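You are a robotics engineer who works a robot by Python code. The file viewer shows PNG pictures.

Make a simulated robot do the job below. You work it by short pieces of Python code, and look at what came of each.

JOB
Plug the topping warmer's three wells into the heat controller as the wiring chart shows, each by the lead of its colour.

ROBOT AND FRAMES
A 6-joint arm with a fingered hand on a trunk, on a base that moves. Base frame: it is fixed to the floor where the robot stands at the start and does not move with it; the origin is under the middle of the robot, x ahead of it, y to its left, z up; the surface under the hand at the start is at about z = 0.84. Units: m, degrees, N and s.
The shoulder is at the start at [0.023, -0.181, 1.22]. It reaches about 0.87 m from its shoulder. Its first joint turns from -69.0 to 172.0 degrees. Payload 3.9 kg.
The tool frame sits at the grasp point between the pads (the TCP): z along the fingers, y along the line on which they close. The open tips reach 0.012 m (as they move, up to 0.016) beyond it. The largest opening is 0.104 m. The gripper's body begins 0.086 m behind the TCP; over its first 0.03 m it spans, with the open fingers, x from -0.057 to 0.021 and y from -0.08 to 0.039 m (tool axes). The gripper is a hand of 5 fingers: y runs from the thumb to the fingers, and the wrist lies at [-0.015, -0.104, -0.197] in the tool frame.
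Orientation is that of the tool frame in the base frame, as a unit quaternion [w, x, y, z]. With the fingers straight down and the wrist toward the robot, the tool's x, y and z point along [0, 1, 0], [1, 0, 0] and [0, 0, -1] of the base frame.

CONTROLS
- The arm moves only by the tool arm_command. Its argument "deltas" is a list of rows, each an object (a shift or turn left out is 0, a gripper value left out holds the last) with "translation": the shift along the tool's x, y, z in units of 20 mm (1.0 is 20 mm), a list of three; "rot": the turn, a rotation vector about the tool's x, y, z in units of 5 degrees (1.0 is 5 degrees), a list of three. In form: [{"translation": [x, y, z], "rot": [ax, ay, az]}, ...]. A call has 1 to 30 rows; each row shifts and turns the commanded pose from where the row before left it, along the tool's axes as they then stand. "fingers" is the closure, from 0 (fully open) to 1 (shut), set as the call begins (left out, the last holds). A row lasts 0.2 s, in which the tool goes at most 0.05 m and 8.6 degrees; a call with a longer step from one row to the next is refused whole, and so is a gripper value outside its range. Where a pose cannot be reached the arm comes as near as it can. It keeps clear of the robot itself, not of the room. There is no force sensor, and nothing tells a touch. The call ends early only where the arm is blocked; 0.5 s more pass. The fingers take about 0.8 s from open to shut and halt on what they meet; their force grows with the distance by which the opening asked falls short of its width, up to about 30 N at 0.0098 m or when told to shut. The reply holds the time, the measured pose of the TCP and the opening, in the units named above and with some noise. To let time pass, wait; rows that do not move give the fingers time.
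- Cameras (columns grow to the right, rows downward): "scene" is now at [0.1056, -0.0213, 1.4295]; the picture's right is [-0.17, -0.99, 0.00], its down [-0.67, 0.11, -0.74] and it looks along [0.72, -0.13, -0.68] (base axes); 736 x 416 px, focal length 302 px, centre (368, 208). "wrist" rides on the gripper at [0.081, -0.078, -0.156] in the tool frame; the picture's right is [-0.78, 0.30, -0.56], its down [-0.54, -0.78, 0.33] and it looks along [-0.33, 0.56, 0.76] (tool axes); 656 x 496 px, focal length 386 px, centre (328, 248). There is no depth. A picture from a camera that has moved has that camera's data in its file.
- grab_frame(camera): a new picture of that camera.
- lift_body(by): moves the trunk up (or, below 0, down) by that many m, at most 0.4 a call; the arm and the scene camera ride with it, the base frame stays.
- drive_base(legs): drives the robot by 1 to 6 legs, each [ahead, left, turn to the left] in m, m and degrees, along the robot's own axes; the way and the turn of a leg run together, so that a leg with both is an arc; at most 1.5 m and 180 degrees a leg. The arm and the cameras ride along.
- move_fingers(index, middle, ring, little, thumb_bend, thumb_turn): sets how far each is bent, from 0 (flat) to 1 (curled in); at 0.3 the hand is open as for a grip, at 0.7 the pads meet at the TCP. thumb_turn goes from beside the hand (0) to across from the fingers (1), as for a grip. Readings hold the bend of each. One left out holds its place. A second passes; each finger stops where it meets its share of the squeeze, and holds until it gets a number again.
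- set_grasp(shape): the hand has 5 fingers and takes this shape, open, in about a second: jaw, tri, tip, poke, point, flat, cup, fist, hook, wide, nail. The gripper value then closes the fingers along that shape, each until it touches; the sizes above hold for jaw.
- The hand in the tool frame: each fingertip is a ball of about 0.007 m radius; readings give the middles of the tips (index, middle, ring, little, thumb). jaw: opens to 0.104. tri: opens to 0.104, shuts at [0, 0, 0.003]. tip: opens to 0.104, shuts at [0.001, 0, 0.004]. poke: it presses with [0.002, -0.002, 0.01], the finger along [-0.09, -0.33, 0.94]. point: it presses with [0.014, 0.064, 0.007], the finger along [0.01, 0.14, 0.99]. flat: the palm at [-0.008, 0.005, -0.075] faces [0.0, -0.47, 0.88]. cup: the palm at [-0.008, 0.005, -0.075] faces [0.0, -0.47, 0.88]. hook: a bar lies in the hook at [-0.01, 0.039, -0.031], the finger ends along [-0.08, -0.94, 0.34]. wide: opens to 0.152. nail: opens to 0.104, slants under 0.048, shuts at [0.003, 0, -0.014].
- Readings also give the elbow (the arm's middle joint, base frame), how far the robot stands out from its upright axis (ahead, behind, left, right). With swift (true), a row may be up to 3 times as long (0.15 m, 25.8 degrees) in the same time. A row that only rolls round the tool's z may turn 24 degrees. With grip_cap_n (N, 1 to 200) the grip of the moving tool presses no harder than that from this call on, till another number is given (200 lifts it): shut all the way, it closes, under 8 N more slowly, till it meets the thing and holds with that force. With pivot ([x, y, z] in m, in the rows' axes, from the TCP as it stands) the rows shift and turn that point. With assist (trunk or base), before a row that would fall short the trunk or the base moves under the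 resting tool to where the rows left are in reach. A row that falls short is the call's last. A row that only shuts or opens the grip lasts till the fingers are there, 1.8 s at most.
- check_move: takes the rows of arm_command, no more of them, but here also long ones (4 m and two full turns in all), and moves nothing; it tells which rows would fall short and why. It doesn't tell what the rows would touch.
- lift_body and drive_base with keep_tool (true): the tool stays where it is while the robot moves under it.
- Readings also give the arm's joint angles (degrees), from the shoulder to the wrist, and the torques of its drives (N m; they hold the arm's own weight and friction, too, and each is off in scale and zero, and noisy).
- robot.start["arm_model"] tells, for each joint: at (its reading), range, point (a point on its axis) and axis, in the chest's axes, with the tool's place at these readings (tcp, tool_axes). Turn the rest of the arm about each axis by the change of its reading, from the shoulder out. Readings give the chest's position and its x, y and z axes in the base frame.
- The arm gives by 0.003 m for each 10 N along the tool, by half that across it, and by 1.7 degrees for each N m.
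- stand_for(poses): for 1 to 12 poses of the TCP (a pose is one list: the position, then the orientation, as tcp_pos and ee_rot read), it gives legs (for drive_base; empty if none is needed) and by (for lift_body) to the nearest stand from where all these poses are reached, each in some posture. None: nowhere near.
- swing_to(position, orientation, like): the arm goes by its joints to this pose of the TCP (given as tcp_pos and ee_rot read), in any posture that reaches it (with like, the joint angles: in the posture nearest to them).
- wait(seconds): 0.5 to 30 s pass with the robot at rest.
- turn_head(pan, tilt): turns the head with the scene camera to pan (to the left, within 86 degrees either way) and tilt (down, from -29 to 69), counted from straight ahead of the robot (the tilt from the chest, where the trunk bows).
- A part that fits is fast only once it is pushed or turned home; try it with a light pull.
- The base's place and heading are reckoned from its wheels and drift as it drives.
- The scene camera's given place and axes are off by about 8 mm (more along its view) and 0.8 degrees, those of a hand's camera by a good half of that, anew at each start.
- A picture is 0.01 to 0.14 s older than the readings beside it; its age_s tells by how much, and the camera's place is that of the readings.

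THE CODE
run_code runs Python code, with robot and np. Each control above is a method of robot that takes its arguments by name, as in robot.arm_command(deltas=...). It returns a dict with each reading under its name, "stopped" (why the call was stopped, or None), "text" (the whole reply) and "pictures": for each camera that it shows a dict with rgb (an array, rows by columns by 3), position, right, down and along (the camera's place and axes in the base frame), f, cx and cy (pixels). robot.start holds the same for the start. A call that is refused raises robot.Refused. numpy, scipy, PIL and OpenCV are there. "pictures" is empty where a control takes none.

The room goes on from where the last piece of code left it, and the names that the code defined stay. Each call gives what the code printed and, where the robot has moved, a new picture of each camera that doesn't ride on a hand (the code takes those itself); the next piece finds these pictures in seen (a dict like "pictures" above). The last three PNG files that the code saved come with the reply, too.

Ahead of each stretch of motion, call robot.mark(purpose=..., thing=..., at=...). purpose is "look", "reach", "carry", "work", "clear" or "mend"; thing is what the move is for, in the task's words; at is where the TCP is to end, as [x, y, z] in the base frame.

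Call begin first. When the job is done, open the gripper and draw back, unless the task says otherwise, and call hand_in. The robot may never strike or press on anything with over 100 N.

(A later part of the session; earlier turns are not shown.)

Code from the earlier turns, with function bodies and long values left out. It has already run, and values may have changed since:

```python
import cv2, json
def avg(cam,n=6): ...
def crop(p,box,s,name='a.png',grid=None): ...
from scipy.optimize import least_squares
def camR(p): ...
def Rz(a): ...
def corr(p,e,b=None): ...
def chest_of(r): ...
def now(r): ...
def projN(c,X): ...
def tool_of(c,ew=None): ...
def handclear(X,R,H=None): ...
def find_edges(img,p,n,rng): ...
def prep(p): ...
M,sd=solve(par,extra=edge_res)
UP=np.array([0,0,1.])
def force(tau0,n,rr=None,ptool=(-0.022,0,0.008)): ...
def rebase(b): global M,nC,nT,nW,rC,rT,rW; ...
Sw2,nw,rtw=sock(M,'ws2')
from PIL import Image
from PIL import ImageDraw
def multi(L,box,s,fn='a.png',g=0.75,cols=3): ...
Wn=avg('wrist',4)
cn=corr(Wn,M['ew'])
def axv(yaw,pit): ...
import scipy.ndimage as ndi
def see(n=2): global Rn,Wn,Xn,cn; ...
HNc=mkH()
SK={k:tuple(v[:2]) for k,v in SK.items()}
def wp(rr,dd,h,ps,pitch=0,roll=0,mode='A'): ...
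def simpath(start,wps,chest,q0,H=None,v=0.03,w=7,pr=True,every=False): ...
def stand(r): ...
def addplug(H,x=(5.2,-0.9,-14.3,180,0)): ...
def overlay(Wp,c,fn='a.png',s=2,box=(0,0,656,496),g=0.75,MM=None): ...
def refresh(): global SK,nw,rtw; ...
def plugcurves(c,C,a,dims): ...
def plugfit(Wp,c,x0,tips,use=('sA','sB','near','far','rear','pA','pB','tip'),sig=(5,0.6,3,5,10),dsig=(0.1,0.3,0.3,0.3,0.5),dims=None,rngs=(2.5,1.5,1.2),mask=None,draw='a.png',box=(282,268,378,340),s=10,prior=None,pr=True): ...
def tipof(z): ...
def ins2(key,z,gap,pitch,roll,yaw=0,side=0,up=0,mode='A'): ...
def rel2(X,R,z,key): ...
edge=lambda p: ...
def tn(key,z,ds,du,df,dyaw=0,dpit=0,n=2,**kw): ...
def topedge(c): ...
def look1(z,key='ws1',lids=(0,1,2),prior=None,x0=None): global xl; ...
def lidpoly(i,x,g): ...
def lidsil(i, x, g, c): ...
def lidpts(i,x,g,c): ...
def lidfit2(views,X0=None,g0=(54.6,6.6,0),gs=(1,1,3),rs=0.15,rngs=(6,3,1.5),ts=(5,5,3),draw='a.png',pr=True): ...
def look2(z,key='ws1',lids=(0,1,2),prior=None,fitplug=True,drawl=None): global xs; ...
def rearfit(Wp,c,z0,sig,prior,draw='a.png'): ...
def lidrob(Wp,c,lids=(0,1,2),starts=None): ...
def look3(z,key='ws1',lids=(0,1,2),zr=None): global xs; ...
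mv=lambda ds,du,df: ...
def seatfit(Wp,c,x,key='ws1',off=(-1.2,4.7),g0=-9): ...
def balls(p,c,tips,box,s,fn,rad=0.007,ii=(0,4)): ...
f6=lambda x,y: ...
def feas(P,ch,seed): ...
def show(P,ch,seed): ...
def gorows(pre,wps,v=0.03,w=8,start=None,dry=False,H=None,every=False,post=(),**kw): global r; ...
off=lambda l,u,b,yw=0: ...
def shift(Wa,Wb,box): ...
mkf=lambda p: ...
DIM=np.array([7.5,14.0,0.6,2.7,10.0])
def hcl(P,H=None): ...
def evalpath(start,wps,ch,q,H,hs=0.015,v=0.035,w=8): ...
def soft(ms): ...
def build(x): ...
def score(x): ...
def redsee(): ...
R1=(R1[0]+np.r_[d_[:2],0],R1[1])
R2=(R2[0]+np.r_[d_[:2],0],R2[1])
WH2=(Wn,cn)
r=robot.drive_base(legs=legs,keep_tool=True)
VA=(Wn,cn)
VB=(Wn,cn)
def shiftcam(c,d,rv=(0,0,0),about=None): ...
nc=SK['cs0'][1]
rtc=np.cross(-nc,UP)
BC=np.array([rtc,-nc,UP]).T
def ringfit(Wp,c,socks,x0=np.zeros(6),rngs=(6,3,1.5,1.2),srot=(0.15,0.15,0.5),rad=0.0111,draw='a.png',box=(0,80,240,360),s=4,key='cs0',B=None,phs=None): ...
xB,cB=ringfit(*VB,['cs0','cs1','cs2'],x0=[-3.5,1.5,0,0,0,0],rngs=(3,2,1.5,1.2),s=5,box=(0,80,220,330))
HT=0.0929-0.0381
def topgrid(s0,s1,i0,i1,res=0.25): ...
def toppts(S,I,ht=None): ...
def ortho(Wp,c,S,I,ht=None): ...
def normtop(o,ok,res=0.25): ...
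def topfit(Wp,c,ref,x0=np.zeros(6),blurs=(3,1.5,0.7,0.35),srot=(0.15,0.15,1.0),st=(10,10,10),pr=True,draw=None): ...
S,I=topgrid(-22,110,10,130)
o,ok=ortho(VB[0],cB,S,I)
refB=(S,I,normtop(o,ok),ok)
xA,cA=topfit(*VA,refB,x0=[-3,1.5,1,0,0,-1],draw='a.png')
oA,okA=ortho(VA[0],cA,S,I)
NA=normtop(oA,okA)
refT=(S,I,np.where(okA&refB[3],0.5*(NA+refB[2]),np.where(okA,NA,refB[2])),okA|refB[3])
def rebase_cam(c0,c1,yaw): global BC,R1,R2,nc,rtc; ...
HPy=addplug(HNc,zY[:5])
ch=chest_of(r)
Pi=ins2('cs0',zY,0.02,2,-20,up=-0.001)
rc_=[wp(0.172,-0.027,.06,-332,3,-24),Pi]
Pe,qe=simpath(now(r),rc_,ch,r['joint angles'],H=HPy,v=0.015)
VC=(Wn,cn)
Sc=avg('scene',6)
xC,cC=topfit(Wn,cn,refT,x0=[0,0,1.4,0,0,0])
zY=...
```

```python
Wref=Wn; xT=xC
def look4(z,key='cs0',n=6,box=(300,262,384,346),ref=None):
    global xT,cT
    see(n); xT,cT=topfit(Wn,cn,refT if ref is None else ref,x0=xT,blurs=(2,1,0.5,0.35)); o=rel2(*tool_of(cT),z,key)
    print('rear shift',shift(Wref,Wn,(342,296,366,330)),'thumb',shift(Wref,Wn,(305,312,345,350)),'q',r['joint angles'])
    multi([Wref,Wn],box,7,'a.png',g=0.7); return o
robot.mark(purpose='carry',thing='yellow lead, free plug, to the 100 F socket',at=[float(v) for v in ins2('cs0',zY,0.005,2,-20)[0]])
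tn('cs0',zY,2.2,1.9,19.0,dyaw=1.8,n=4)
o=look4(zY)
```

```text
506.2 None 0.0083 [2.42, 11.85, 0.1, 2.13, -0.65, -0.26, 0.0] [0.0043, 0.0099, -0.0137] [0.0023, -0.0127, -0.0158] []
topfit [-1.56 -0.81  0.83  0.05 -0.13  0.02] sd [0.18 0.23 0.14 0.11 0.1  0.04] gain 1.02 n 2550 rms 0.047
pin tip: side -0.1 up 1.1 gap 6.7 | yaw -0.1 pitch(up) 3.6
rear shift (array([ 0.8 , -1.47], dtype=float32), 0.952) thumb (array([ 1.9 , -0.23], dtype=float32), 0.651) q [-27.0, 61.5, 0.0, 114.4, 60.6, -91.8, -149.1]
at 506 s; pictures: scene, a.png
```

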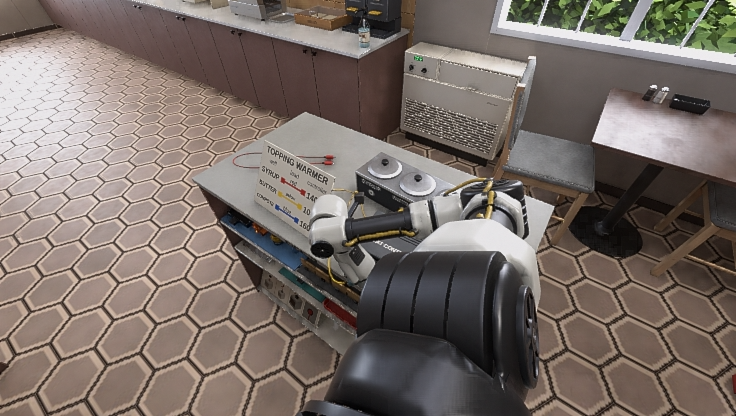

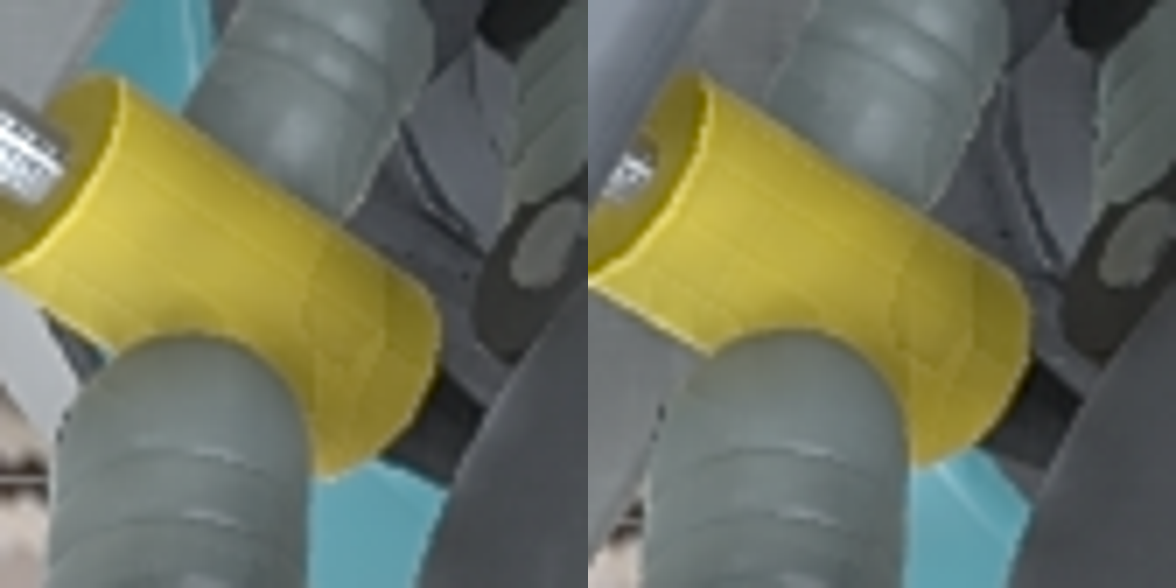

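```python
kw_=dict(dims=DIM,dsig=[.005]*5,sig=(9,9,9,8,10),rngs=(3,2,1.5,1.2),box=(278,262,374,338))
z0=plugfit(*VC,zY[:5],r['fingertips'],use=('sA','sB','near','rear'),draw=None,**kw_)
z1=plugfit(Wn,cn,zY[:5],r['fingertips'],use=('sA','sB','near','rear'),**kw_)
rel2(*tool_of(cT),z1,'cs0')
zz=z1.copy(); zz[:5]+=zY[:5]-z0[:5]; rel2(*tool_of(cT),zz,'cs0')
```

```text
x [  4.32  -0.33 -13.28 179.98  -2.  ] dims [ 7.5 14.   0.6  2.7 10. ] sd [0.49 0.47 0.78 0.37 0.65] rms 0.20 tip [ 28.3  -0.3 -14.1]
x [  5.17  -0.86 -14.77 182.89  -3.24] dims [ 7.5 14.   0.6  2.7 10. ] sd [0.4  0.39 0.66 0.3  0.54] rms 0.18 tip [ 29.1  -2.1 -16.1]
pin tip: side -1.3 up 4.8 gap 5.6 | yaw 2.4 pitch(up) 6.2
pin tip: side -1.0 up 3.6 gap 6.0 | yaw 2.2 pitch(up) 5.8
at 506 s; pictures: a.png
```

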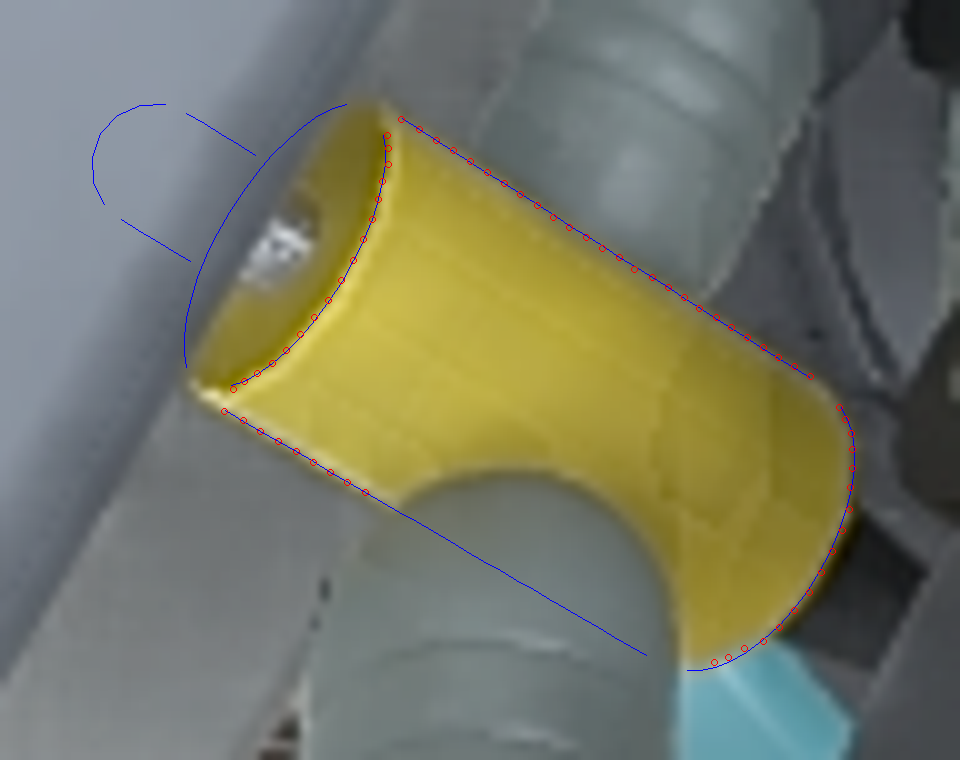

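```python
kw2=dict(dims=DIM,dsig=[.005]*5,rngs=(3,2,1.5,1.2),box=(278,262,374,338))
for sg in ((1,1,0.1,8,0.3),(1,1,0.2,8,1),(1,1,0.3,8,2)):
    pr_=zY[:5].copy(); pr_[2]-=0.2
    z0=plugfit(*VC,zY[:5],r['fingertips'],use=('sA','sB','near','rear'),draw=None,sig=sg,**kw2)
    z1=plugfit(Wn,cn,zY[:5],r['fingertips'],use=('sA','sB','near','rear'),sig=sg,prior=pr_,**kw2)
    rel2(*tool_of(cT),z1,'cs0')
```

```text
x [  3.81   0.17 -12.43 179.74  -1.55] dims [ 7.5 14.   0.6  2.7 10. ] sd [0.08 0.07 0.1  0.25 0.24] rms 0.20 tip [ 27.8   0.3 -13.1]
x [  3.87   0.4  -12.64 182.3   -1.72] dims [ 7.5 14.   0.6  2.7 10. ] sd [0.08 0.07 0.1  0.25 0.23] rms 0.22 tip [ 27.8  -0.6 -13.4]
pin tip: side -0.8 up 1.6 gap 6.7 | yaw 2.4 pitch(up) 4.5
x [  3.81   0.16 -12.45 179.72  -1.44] dims [ 7.5 14.   0.6  2.7 10. ] sd [0.13 0.12 0.2  0.27 0.33] rms 0.19 tip [ 27.8   0.3 -13.1]
x [  3.93   0.34 -12.75 182.34  -1.82] dims [ 7.5 14.   0.6  2.7 10. ] sd [0.16 0.15 0.25 0.27 0.35] rms 0.21 tip [ 27.9  -0.6 -13.5]
pin tip: side -0.8 up 1.8 gap 6.6 | yaw 2.4 pitch(up) 4.7
x [  3.83   0.14 -12.49 179.71  -1.44] dims [ 7.5 14.   0.6  2.7 10. ] sd [0.18 0.17 0.28 0.28 0.38] rms 0.19 tip [ 27.8   0.3 -13.1]
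x [  4.09   0.19 -13.   182.43  -2.04] dims [ 7.5 14.   0.6  2.7 10. ] sd [0.28 0.27 0.45 0.29 0.45] rms 0.21 tip [ 28.1  -0.8 -13.9]
pin tip: side -0.9 up 2.2 gap 6.5 | yaw 2.4 pitch(up) 4.9
at 506 s; pictures: a.png
```

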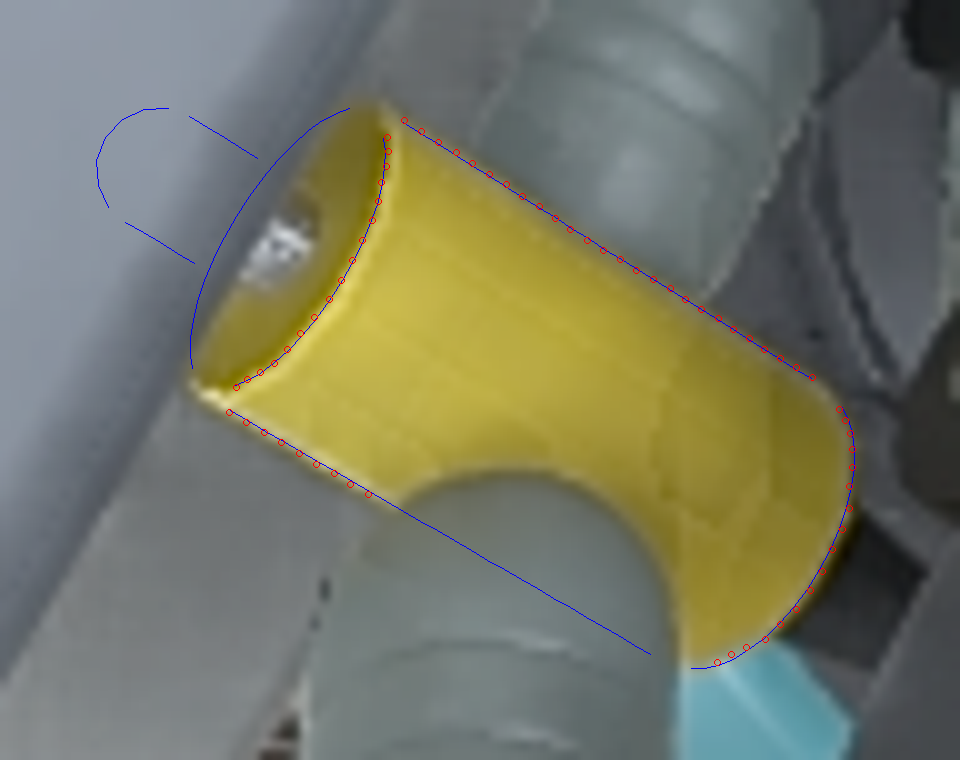

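```python
zY=plugfit(Wn,cn,zY[:5],r['fingertips'],use=('sA','sB','near','rear'),sig=(1,1,0.2,8,1),prior=pr_,draw=None,**kw2); Wref=Wn
robot.mark(purpose='work',thing='yellow plug into the 100 F socket',at=[float(v) for v in ins2('cs0',zY,-0.010,3,-20)[0]])
tn('cs0',zY,0.8,-1.0,5.0,dyaw=-1.2,n=2)
tau0=list(r['joint torques']); o=look4(zY)
```

```text
x [  3.93   0.34 -12.75 182.34  -1.82] dims [ 7.5 14.   0.6  2.7 10. ] sd [0.16 0.15 0.25 0.27 0.35] rms 0.21 tip [ 27.9  -0.6 -13.5]
507.1 None 0.0083 [2.5, 11.99, 0.25, 1.95, -0.64, -0.27, 0.04] [0.0043, 0.0099, -0.0137] [0.0023, -0.0127, -0.0158] []
topfit [-2.16 -2.   -0.29  0.08  0.    0.03] sd [0.17 0.24 0.12 0.12 0.09 0.04] gain 1.02 n 2595 rms 0.049
pin tip: side 0.4 up 0.8 gap 1.2 | yaw 1.4 pitch(up) 4.4
rear shift (array([ 0.46, -1.09], dtype=float32), 0.971) thumb (array([0.18, 0.05], dtype=float32), 0.866) q [-28.0, 63.2, 0.0, 113.7, 62.1, -89.7, -148.5]
at 507 s; pictures: scene, a.png
```

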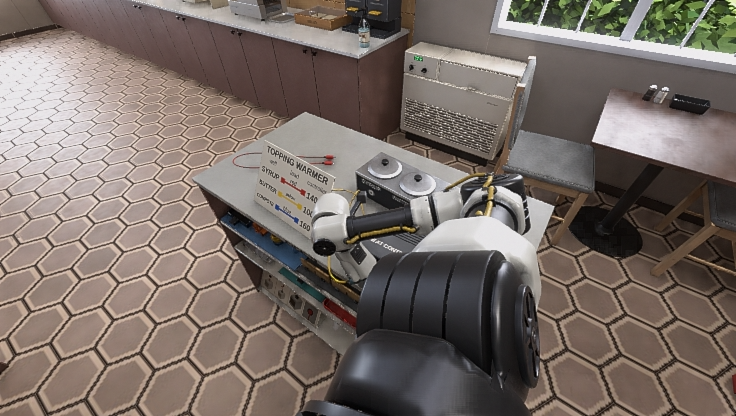

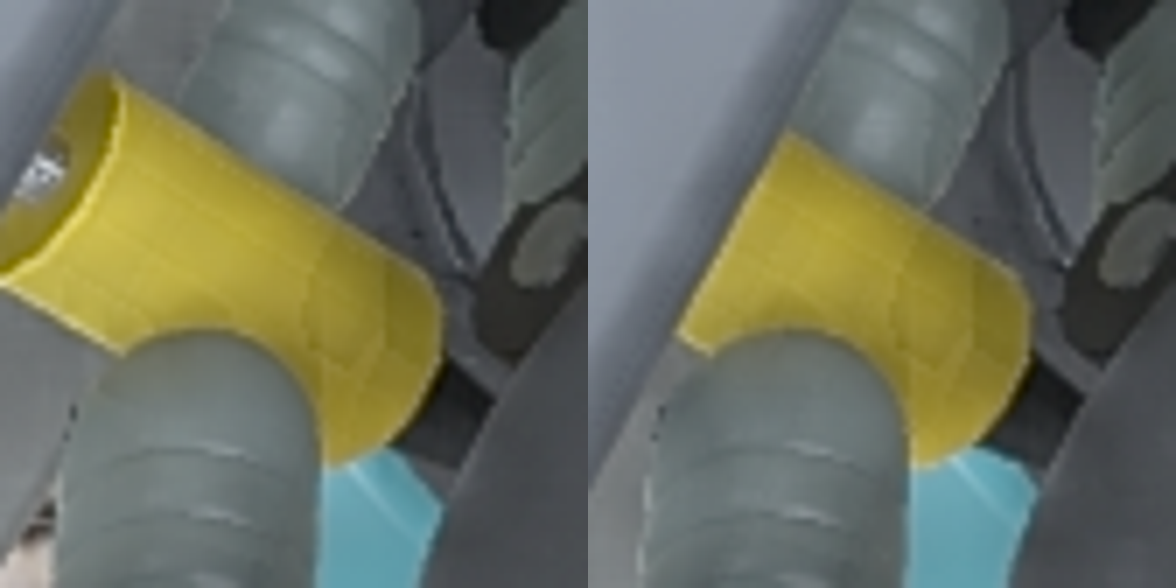

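```python
Wref=Wn
tn('cs0',zY,-0.3,0,4.0,n=2)
force(tau0,nc,ptool=(0.028,0,-0.013)); o=look4(zY)
```

```text
508.0 None 0.0089 [2.67, 13.47, 0.18, 0.65, -1.93, -0.72, 0.07] [0.0037, 0.0112, -0.0127] [0.0023, -0.0121, -0.0161] []
hand pushes: in 5.0 right -1.5 up 2.0 N sd [0.6 0.5 1.3]
topfit [-2.47 -1.63  1.22  0.03 -0.1  -0.08] sd [0.18 0.23 0.12 0.11 0.1  0.04] gain 1.03 n 2643 rms 0.049
pin tip: side -0.2 up 1.4 gap -0.5 | yaw 1.3 pitch(up) 4.4
rear shift (array([1.95, 0.15], dtype=float32), 0.97) thumb (array([2.39, 0.87], dtype=float32), 0.836) q [-28.3, 64.0, 0.0, 113.3, 62.8, -88.9, -148.7]
at 508 s; pictures: scene, a.png
```

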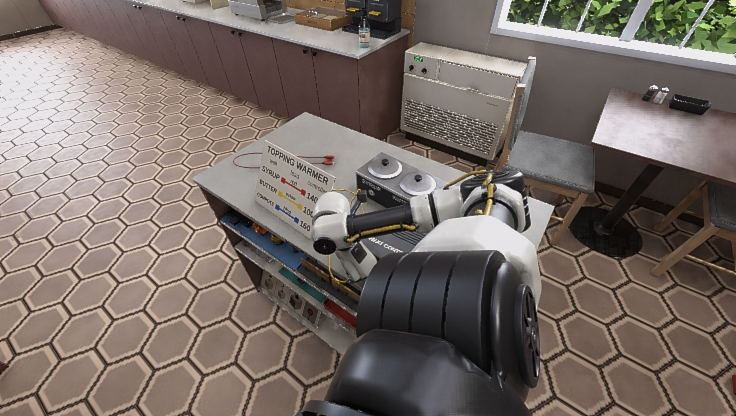

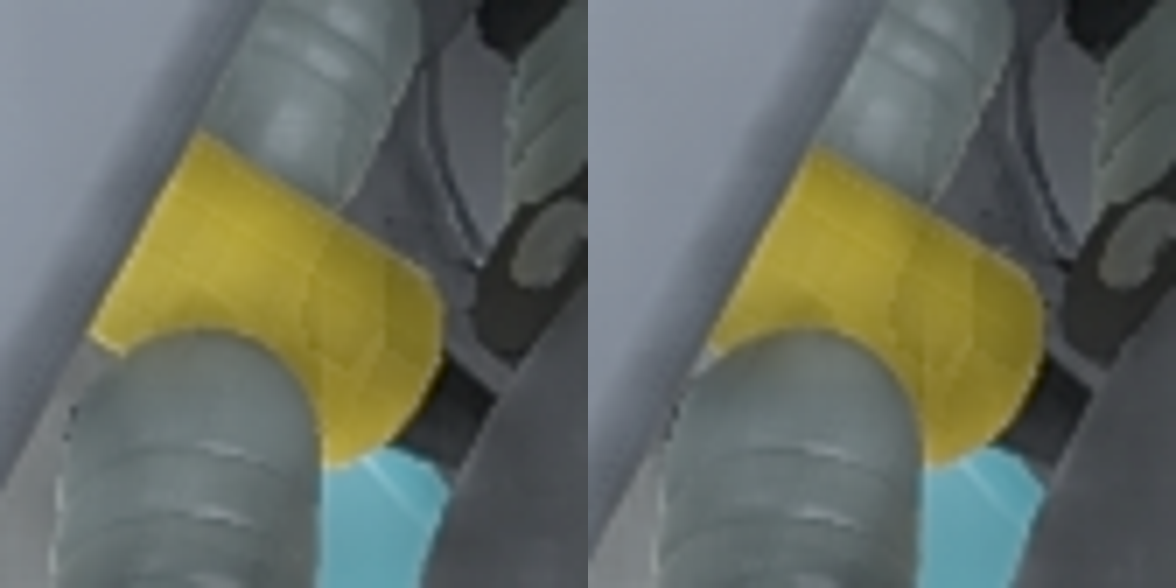

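```python
VD=(Wn,cn,cT)
BW=np.array([rtw,-nw,UP]).T
# WH2 was taken before two rebases: fit its pose freshly on the warmer's rings
Wp,c=WH2
def ringfit2(Wp,c,socks,x0,B,phs,rngs=(3,2,1.5,1.2),srot=(0.15,0.15,1.5),rad=0.0111,draw='a.png',box=(0,280,360,496),s=4):
    im=prep(Wp); x=np.array(x0,float)
    cm=lambda x:shiftcam(c,B@x[:3]/1000,B@x[3:6],about=np.array(c['position']))
    rp=lambda k,ph:SK[k][0]+rad*(np.outer(np.cos(ph),B[:,0])+np.outer(np.sin(ph),UP))
    for rg in rngs:
        E=[]; cc=cm(x)
        for k,ph in zip(socks,phs):
            p=projN(cc,rp(k,ph)); t=projN(cc,rp(k,ph+1e-3))-p; t/=np.linalg.norm(t,axis=1)[:,None]; n_=np.c_[-t[:,1],t[:,0]]
            q,st=find_edges(im,p,n_,rg); ok=st>10; E.append((k,ph[ok],q[ok],n_[ok]))
        f=lambda x:np.concatenate([((projN(cm(x),rp(k,p_))-q)*n_).sum(1)/0.3 for k,p_,q,n_ in E]+[x[:3]/20,(x[3:]-np.array(x0[3:]))/np.array(srot)])
        S_=least_squares(f,x+1e-3,loss='soft_l1'); x=S_.x
    print('ringfit',x.round(2),'sd',np.sqrt(np.diag(np.linalg.inv(S_.jac.T@S_.jac))).round(2),'rms %.2f'%(0.3*np.sqrt(np.mean(S_.fun[:-6]**2))))
    if draw:
        I=Image.fromarray((255*(Wp['rgb']/255.)**0.7).astype(np.uint8)).crop(box).resize(((box[2]-box[0])*s,(box[3]-box[1])*s),Image.BICUBIC); d=ImageDraw.Draw(I); o=np.array(box[:2])
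        for k,p_,q,n_ in E:
            d.line([tuple(v) for v in (projN(cm(x),rp(k,np.linspace(0,2*np.pi,50)))-o)*s],fill='cyan')
            for u,v in (q-o)*s: d.ellipse((u-1,v-1,u+1,v+1),outline='red')
        I.save(draw)
    return x,cm(x)
obs=np.array([[78/2,732/2],[613/2,902/2]])
f=lambda x:np.r_[(projN(shiftcam(c,BW@x[:3]/1000,BW@np.r_[0,0,x[3]],about=np.array(c['position'])),np.array([SK['ws1'][0],SK['ws0'][0]]))-obs).ravel()]
x4=least_squares(f,np.zeros(4)+1e-3).x; print(x4.round(2))
phs=[np.radians(np.arange(-15,196,6)),np.radians(np.arange(0,360,8))]
xH,cH=ringfit2(Wp,c,['ws1','ws0'],[*x4[:3],0,0,x4[3]],BW,phs)
```

```text
[-0.64 -5.75 -0.57  1.08]
ringfit [-0.52 -5.77  0.22 -0.08 -0.05  1.05] sd [0.54 0.39 0.23 0.12 0.13 0.06] rms 0.13
at 508 s; pictures: a.png
```

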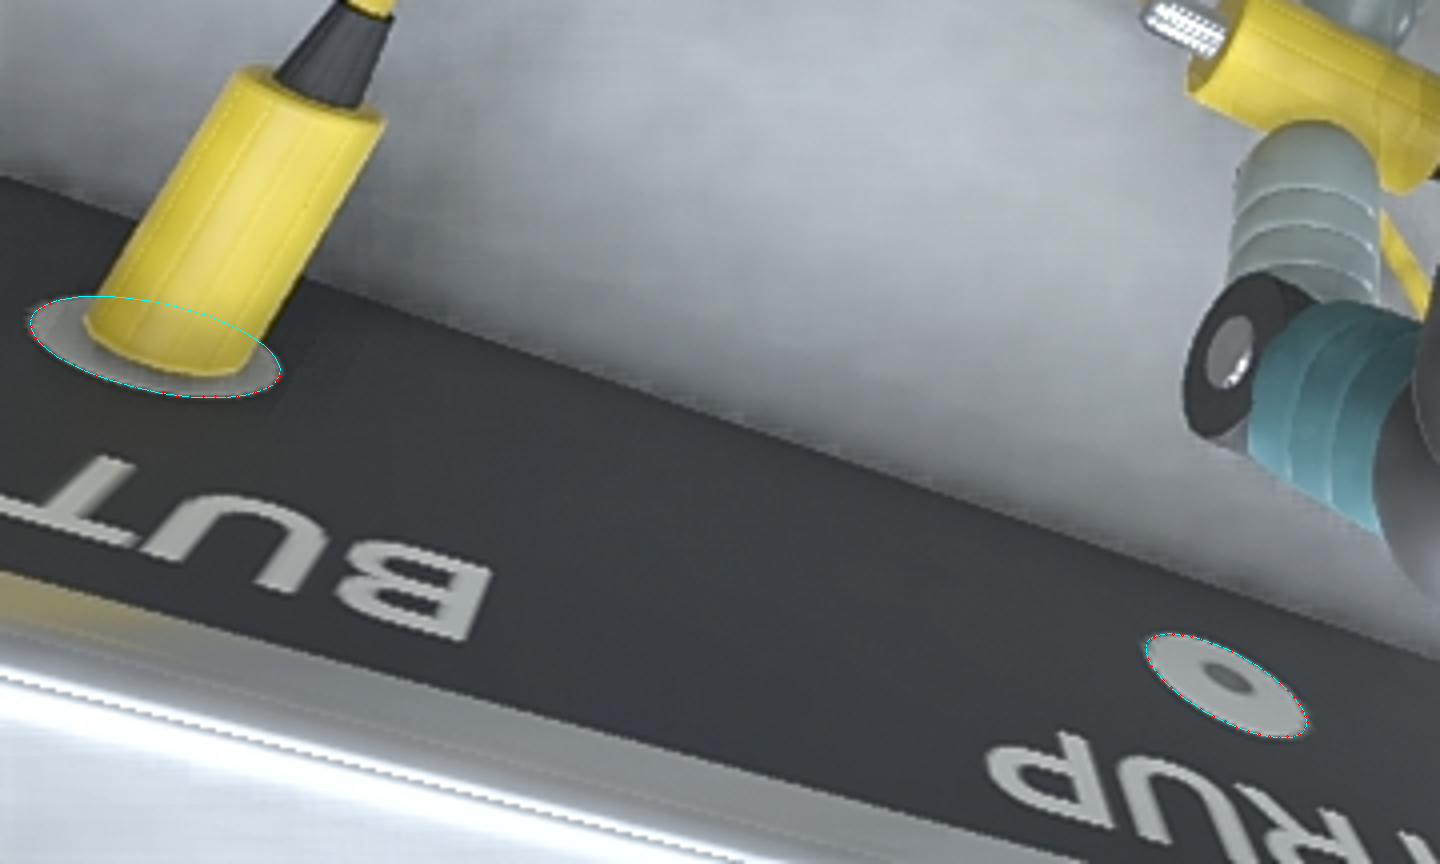

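```python
XH,RH=tool_of(cH); S1,n1=SK['ws1']
Ct=RH.T@(S1+n1*0.0148-XH)*1000; at=RH.T@(-n1); x0=[*Ct,np.degrees(np.arctan2(at[1],-at[0])),np.degrees(np.arcsin(at[2]))]
far=[[1,1,1]]*5
for use,sig,dsig in ((('sA','sB','near','rear'),(9,9,9,2,2),[.005]*5),(('sA','sB','near','rear'),(9,9,9,0.3,0.3),[.005]*5),(('sA','sB','near','rear'),(9,9,9,0.3,0.3),[.005,2,.005,.005,.005]),(('sA','sB','near','rear'),(0.3,0.3,0.3,0.3,0.3),[1,1,.005,.005,.005])):
    z=plugfit(Wp,cH,x0,far,use=use,sig=sig,dsig=dsig,dims=DIM,box=(0,280,110,390),s=9)
    C=XH+RH@z[:3]/1000; a=RH@axv(z[3],z[4]); print('   centre rel socket',((C-S1)@BW*1000).round(2),'axis',np.degrees(a@BW).round(1)[[0,2]])
```

```text
x [ 91.08 -51.83  39.18 -84.81  22.47] dims [ 7.5 14.   0.6  2.7 10. ] sd [0.04 0.05 0.52 0.16 0.65] rms 0.15 tip [ 89.1 -73.9  48.4]
   centre rel socket [ -0.78 -14.24  -0.61] axis [1.9 4. ]
x [ 91.04 -51.84  38.31 -84.72  23.8 ] dims [ 7.5 14.   0.6  2.7 10. ] sd [0.04 0.05 0.56 0.17 0.64] rms 0.19 tip [ 89.  -73.7  48. ]
   centre rel socket [ -0.92 -14.61   0.18] axis [1.9 2.7]
x [ 91.12 -51.53  39.27 -84.94  26.06] dims [ 7.5 14.3  0.6  2.7 10. ] sd [0.04 0.08 0.57 0.15 0.37] rms 0.14 tip [ 89.2 -73.3  49.9]
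   centre rel socket [ -0.76 -14.48  -0.82] axis [2.4 0.5]
x [ 91.07 -51.64  38.49 -84.92  26.06] dims [ 7.47 14.25  0.6   2.7  10.  ] sd [0.03 0.06 0.3  0.15 0.37] rms 0.14 tip [ 89.1 -73.3  49.1]
   centre rel socket [ -0.88 -14.71  -0.08] axis [2.4 0.5]
at 508 s; pictures: a.png
```

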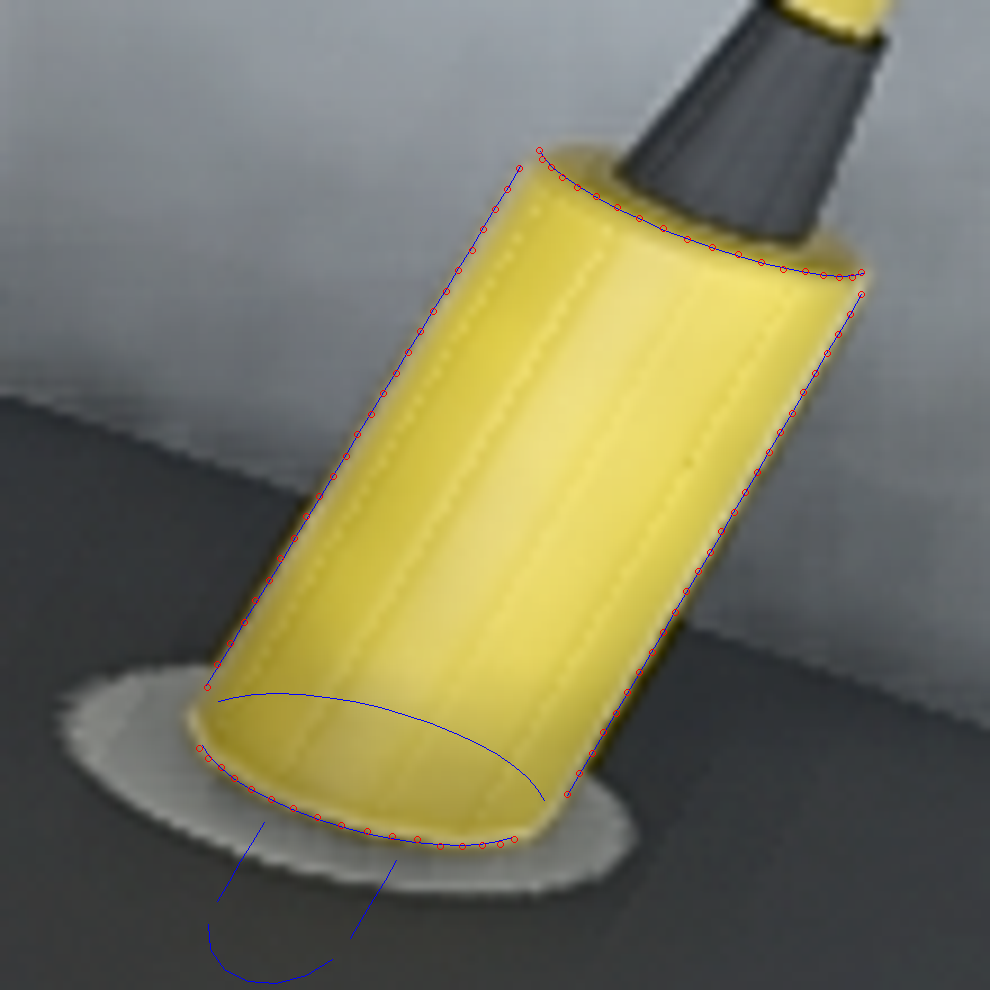

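```python
tn('cs0',zY,0.2,-2.2,-3.8,n=2)
force(tau0,nc,ptool=(0.028,0,-0.013)); o=look4(zY)
def fitrear(z,sig=(1,1,0.2,8,1),draw='b.png'):
    S,n=SK['cs0']; ed=projN(cT,np.array([S+UP*(HT-0.002)+rtc*t+n*0.0006 for t in (-0.02,0.02)])); nn=np.array([-(ed[1]-ed[0])[1],(ed[1]-ed[0])[0]]); nn/=np.linalg.norm(nn); nn*=np.sign((np.array([360,320])-ed[0])@nn)
    return plugfit(Wn,cn,z[:5],r['fingertips'],use=('sA','sB','rear'),sig=sig,mask=lambda p:(p-ed[0])@nn<3,draw=draw,**kw2)
z1=fitrear(zY); rel2(*tool_of(cT),z1,'cs0')
```

```text
508.7 None 0.0084 [3.17, 11.59, 0.31, 2.27, -0.79, -0.48, 0.01] [0.0037, 0.0112, -0.0127] [0.0031, -0.0133, -0.0156] []
hand pushes: in -0.2 right 0.2 up 2.2 N sd [0.6 0.5 1.3]
topfit [-1.96 -1.27  1.28  0.09 -0.1   0.03] sd [0.18 0.25 0.12 0.12 0.1  0.04] gain 1.02 n 2604 rms 0.049
pin tip: side 0.4 up -1.1 gap -0.0 | yaw 1.3 pitch(up) 4.5
rear shift (array([ 0.39, -0.77], dtype=float32), 0.98) thumb (array([0.47, 0.29], dtype=float32), 0.821) q [-27.4, 62.1, 0.0, 113.1, 61.3, -90.4, -149.1]
x [  3.84   0.47 -12.75 185.12  -2.31] dims [ 7.5 14.   0.6  2.7 10. ] sd [0.16 0.18 0.2  1.07 1.01] rms 0.15 tip [ 27.7  -1.7 -13.7]
pin tip: side -0.5 up -0.6 gap 0.2 | yaw 3.8 pitch(up) 5.9
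at 509 s; pictures: scene, a.png, b.png
```

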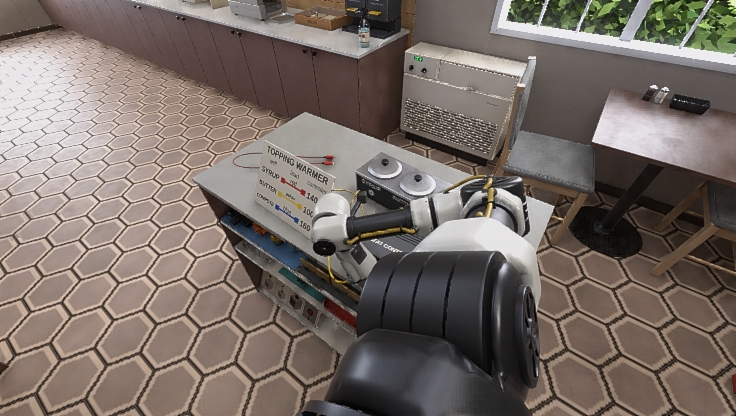

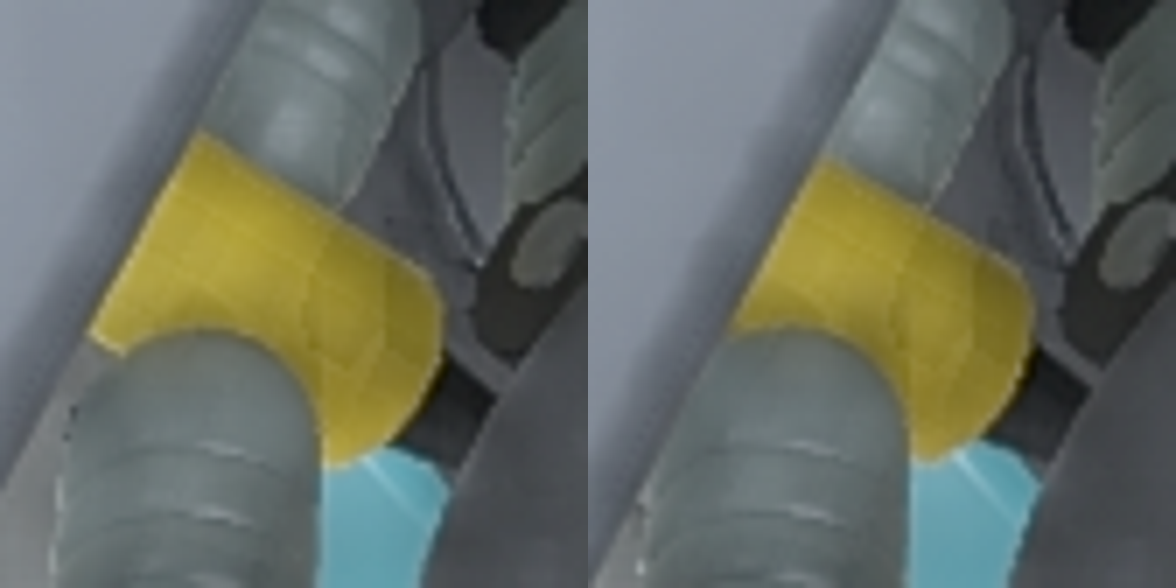

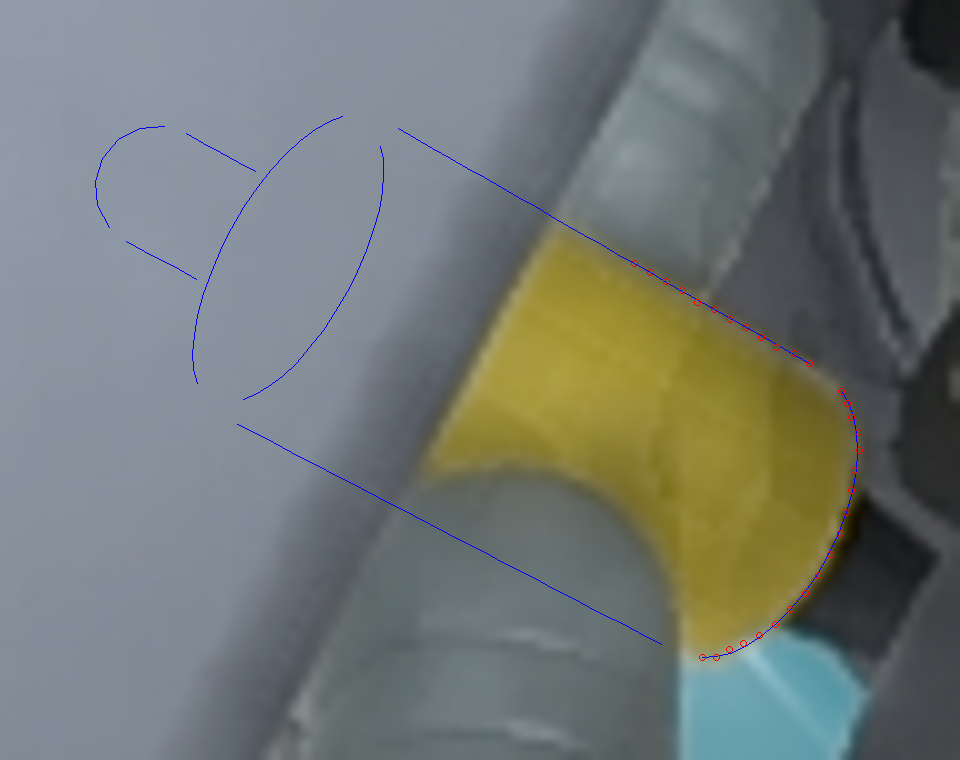

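```python
Wc,cc_,cTc=Wn,cn,cT
def rimfit(W,c,z,lim=None,pr=True,draw=None):
    # side line (finger side) and rear rim only; centre held in depth
    m=(lambda p:(p-np.array([333,283]))@np.array([0.87,0.5])<0) if lim is None else lim
    return plugfit(W,c,z[:5],r['fingertips'],use=('sA','sB','rear'),sig=(2,1,0.3,10,15),mask=m,draw=draw,pr=pr,**kw2)
for nm,(W,c) in (('VC',VC),('before',(Wref,corr(Wref,M['ew']))),('pushed',VD[:2]),('now',(Wn,cn))):
    print(nm,end=' '); rimfit(W,c,zY)
multi([VC[0],Wref,VD[0],Wn],(325,280,375,335),10,'a.png',g=0.6,cols=2)
```

```text
VC x [  3.61  -0.07 -12.73 184.31  -7.27] dims [ 7.5 14.   0.6  2.7 10. ] sd [0.27 0.19 0.29 1.46 2.18] rms 0.09 tip [ 27.4  -1.9 -15.8]
before x [  3.43   0.37 -12.77 187.04  -8.05] dims [ 7.5 14.   0.6  2.7 10. ] sd [0.27 0.19 0.29 1.25 2.01] rms 0.11 tip [ 27.   -2.5 -16.1]
pushed x [  2.46   0.74 -12.82 187.51  -7.78] dims [ 7.5 14.   0.6  2.7 10. ] sd [0.28 0.2  0.3  1.27 2.04] rms 0.13 tip [ 26.   -2.4 -16.1]
now x [  3.72   0.37 -12.76 186.84  -4.08] dims [ 7.5 14.   0.6  2.7 10. ] sd [0.25 0.2  0.29 1.26 2.03] rms 0.14 tip [ 27.5  -2.5 -14.5]
at 509 s; pictures: a.png
```

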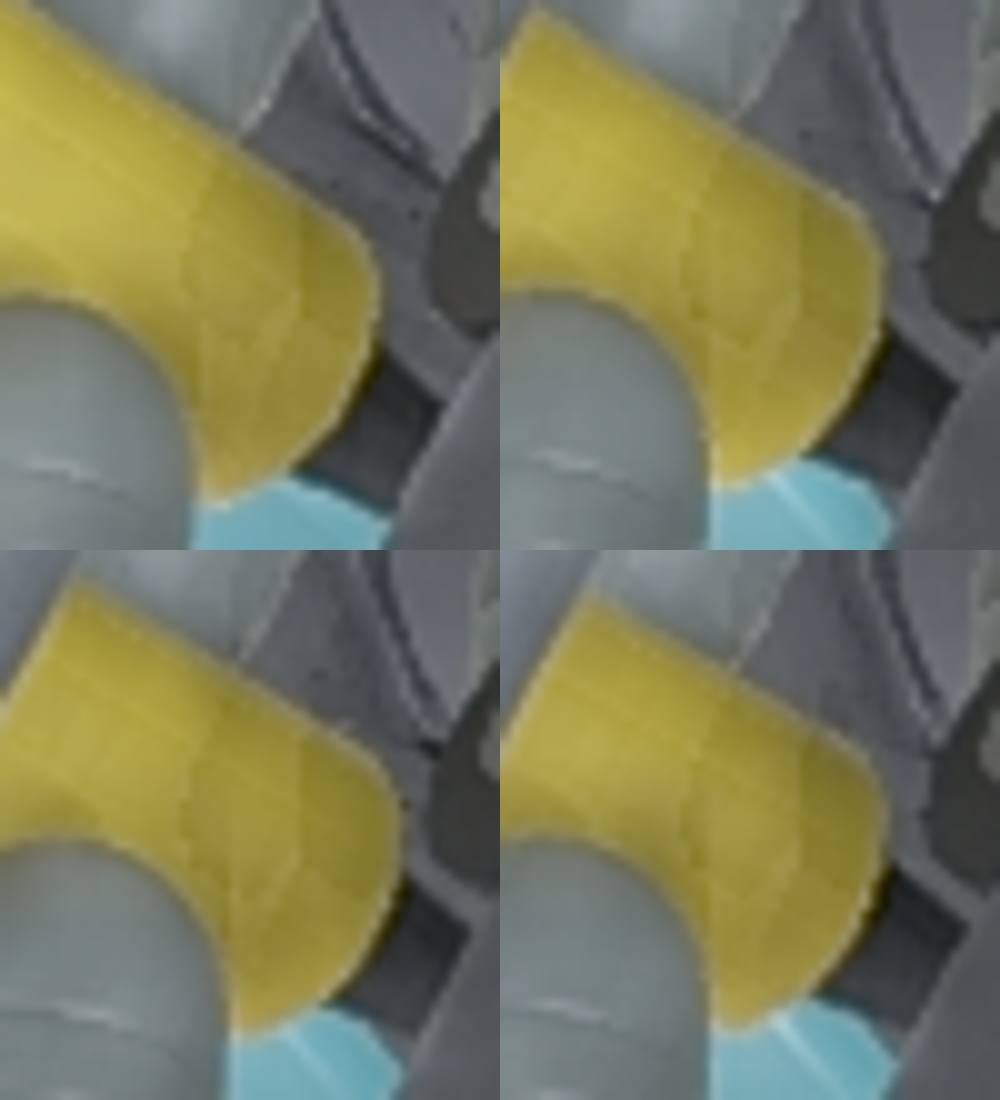

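```python
tau1=list(r['joint torques']); Wref=Wn
tn('cs0',zY,0,-0.3,4.0,n=2)
force(tau0,nc,ptool=(0.028,0,-0.013)); o=look4(zY); rimfit(Wn,cn,zY)
```

```text
509.4 None 0.0084 [2.7, 13.2, 0.09, 1.4, -1.39, -0.51, 0.11] [0.0037, 0.0112, -0.0127] [0.0017, -0.0129, -0.0162] []
hand pushes: in 2.6 right -0.8 up 2.0 N sd [0.6 0.5 1.3]
topfit [-1.87 -0.92  0.57  0.02 -0.13 -0.1 ] sd [0.17 0.22 0.11 0.11 0.1  0.04] gain 1.03 n 2642 rms 0.049
pin tip: side 0.1 up -2.2 gap -1.8 | yaw 1.4 pitch(up) 4.4
rear shift (array([0.29, 0.71], dtype=float32), 0.978) thumb (array([3.31, 1.87], dtype=float32), 0.533) q [-27.9, 63.0, 0.0, 112.7, 62.0, -89.4, -149.3]
x [  3.1    0.45 -12.77 187.46  -7.74] dims [ 7.5 14.   0.6  2.7 10. ] sd [0.31 0.21 0.29 1.68 2.45] rms 0.15 tip [ 26.7  -2.6 -16. ]
at 509 s; pictures: scene, a.png
```

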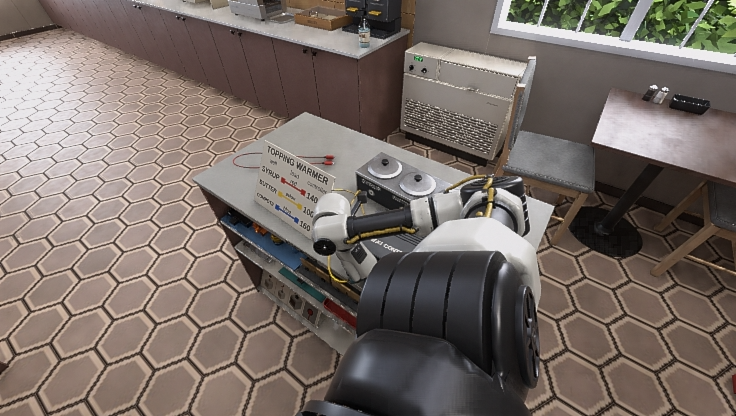

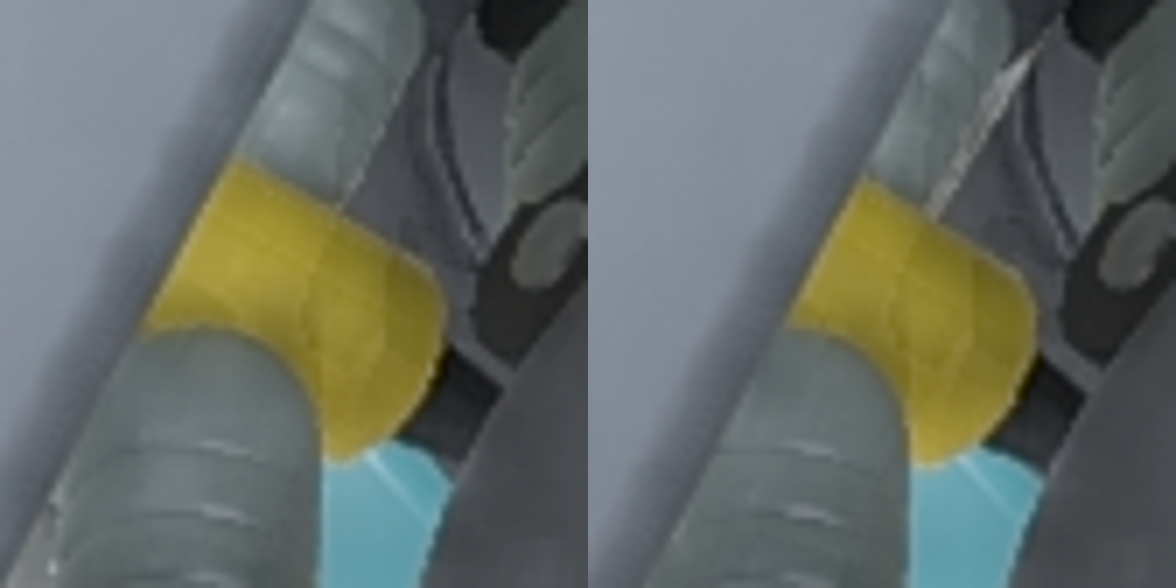

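```python
Wref=Wn
tn('cs0',zY,0,1.3,3.5,n=2,grip_cap_n=16)
force(tau0,nc,ptool=(0.028,0,-0.013)); o=look4(zY); rimfit(Wn,cn,zY,lim=lambda p:(p-np.array([341,288]))@np.array([0.87,0.5])<0)
```

```text
510.3 None 0.008 [4.5, 16.24, 0.16, 0.47, -2.91, -0.53, 0.09] [0.0085, 0.0104, -0.0135] [0.003, -0.0125, -0.0164] []
hand pushes: in 6.9 right -4.4 up 5.2 N sd [0.6 0.5 1.3]
topfit [-0.52 -2.62  1.24  0.09 -0.09  0.31] sd [0.17 0.25 0.11 0.12 0.1  0.04] gain 1.04 n 2642 rms 0.052
pin tip: side 2.1 up -1.6 gap -2.8 | yaw 1.4 pitch(up) 4.2
rear shift (array([ 0.  , -3.07], dtype=float32), 0.929) thumb (array([ 2.7 , -0.11], dtype=float32), 0.933) q [-28.5, 64.0, 0.0, 112.4, 63.1, -88.2, -149.3]
x [  4.11  -0.08 -12.67 194.44  -2.58] dims [ 7.5 14.   0.6  2.7 10. ] sd [0.27 0.28 0.31 1.46 2.21] rms 0.19 tip [ 27.3  -6.1 -13.8]
at 510 s; pictures: scene, a.png
```

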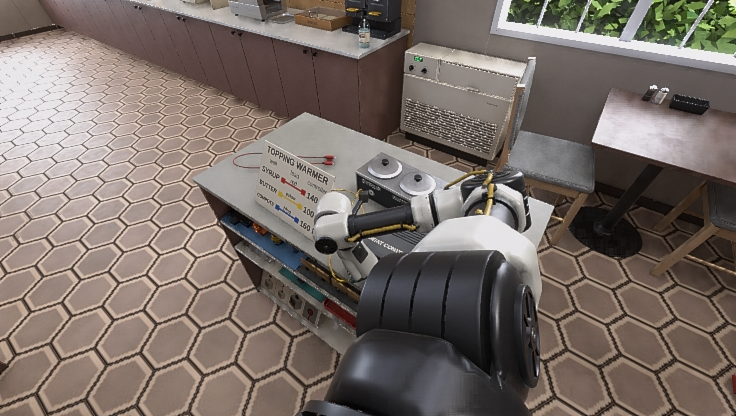

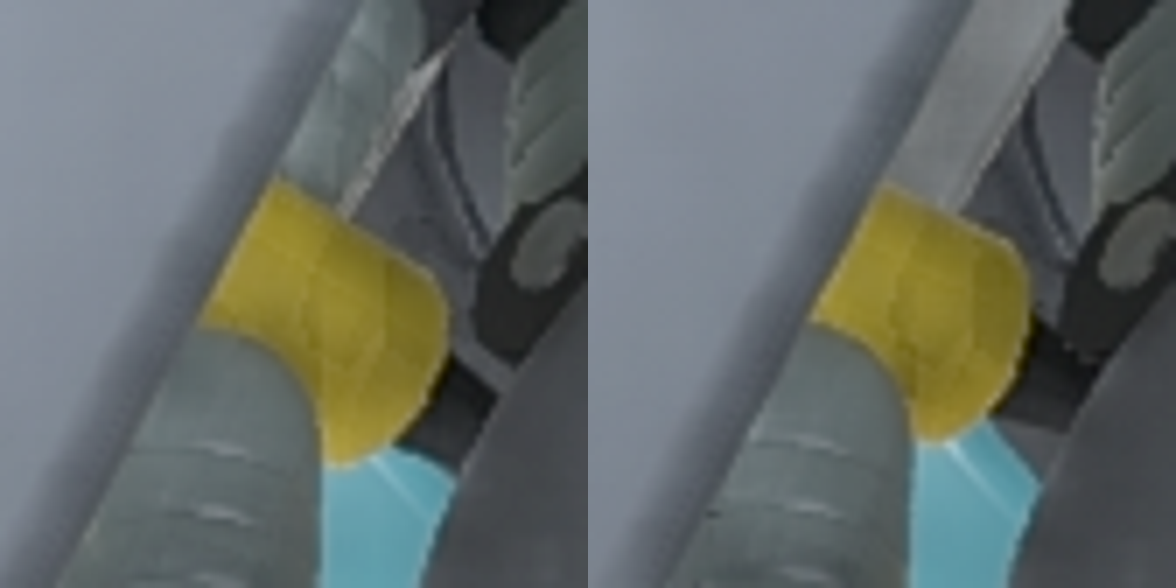

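```python
lim2=lambda p:(p-np.array([341,288]))@np.array([0.87,0.5])<0
tn('cs0',zY,-3.0,0.3,-0.5,n=2,grip_cap_n=12)
force(tau0,nc,ptool=(0.028,0,-0.013)); o=look4(zY); rimfit(Wn,cn,zY,lim=lim2)
```

```text
511.1 None 0.0078 [4.86, 15.43, 0.21, 0.97, -2.44, -0.53, 0.03] [0.01, 0.0102, -0.0132] [0.005, -0.014, -0.0148] []
hand pushes: in 5.1 right -3.5 up 5.0 N sd [0.6 0.5 1.3]
topfit [-0.06 -5.49 -0.4  -0.02 -0.37  0.96] sd [0.2  0.24 0.13 0.12 0.11 0.04] gain 1.19 n 2698 rms 0.084
pin tip: side -1.1 up -0.4 gap -3.8 | yaw 2.3 pitch(up) 4.4
rear shift (array([-1.71,  3.48], dtype=float32), 0.851) thumb (array([-3.49,  4.7 ], dtype=float32), 0.701) q [-27.8, 63.4, 0.0, 112.2, 62.7, -89.0, -149.4]
x [  3.46  -0.38 -12.72 179.67  -4.52] dims [ 7.5 14.   0.6  2.7 10. ] sd [0.23 0.22 0.3  1.33 1.91] rms 0.14 tip [ 27.4  -0.2 -14.6]
at 511 s; pictures: scene, a.png
```

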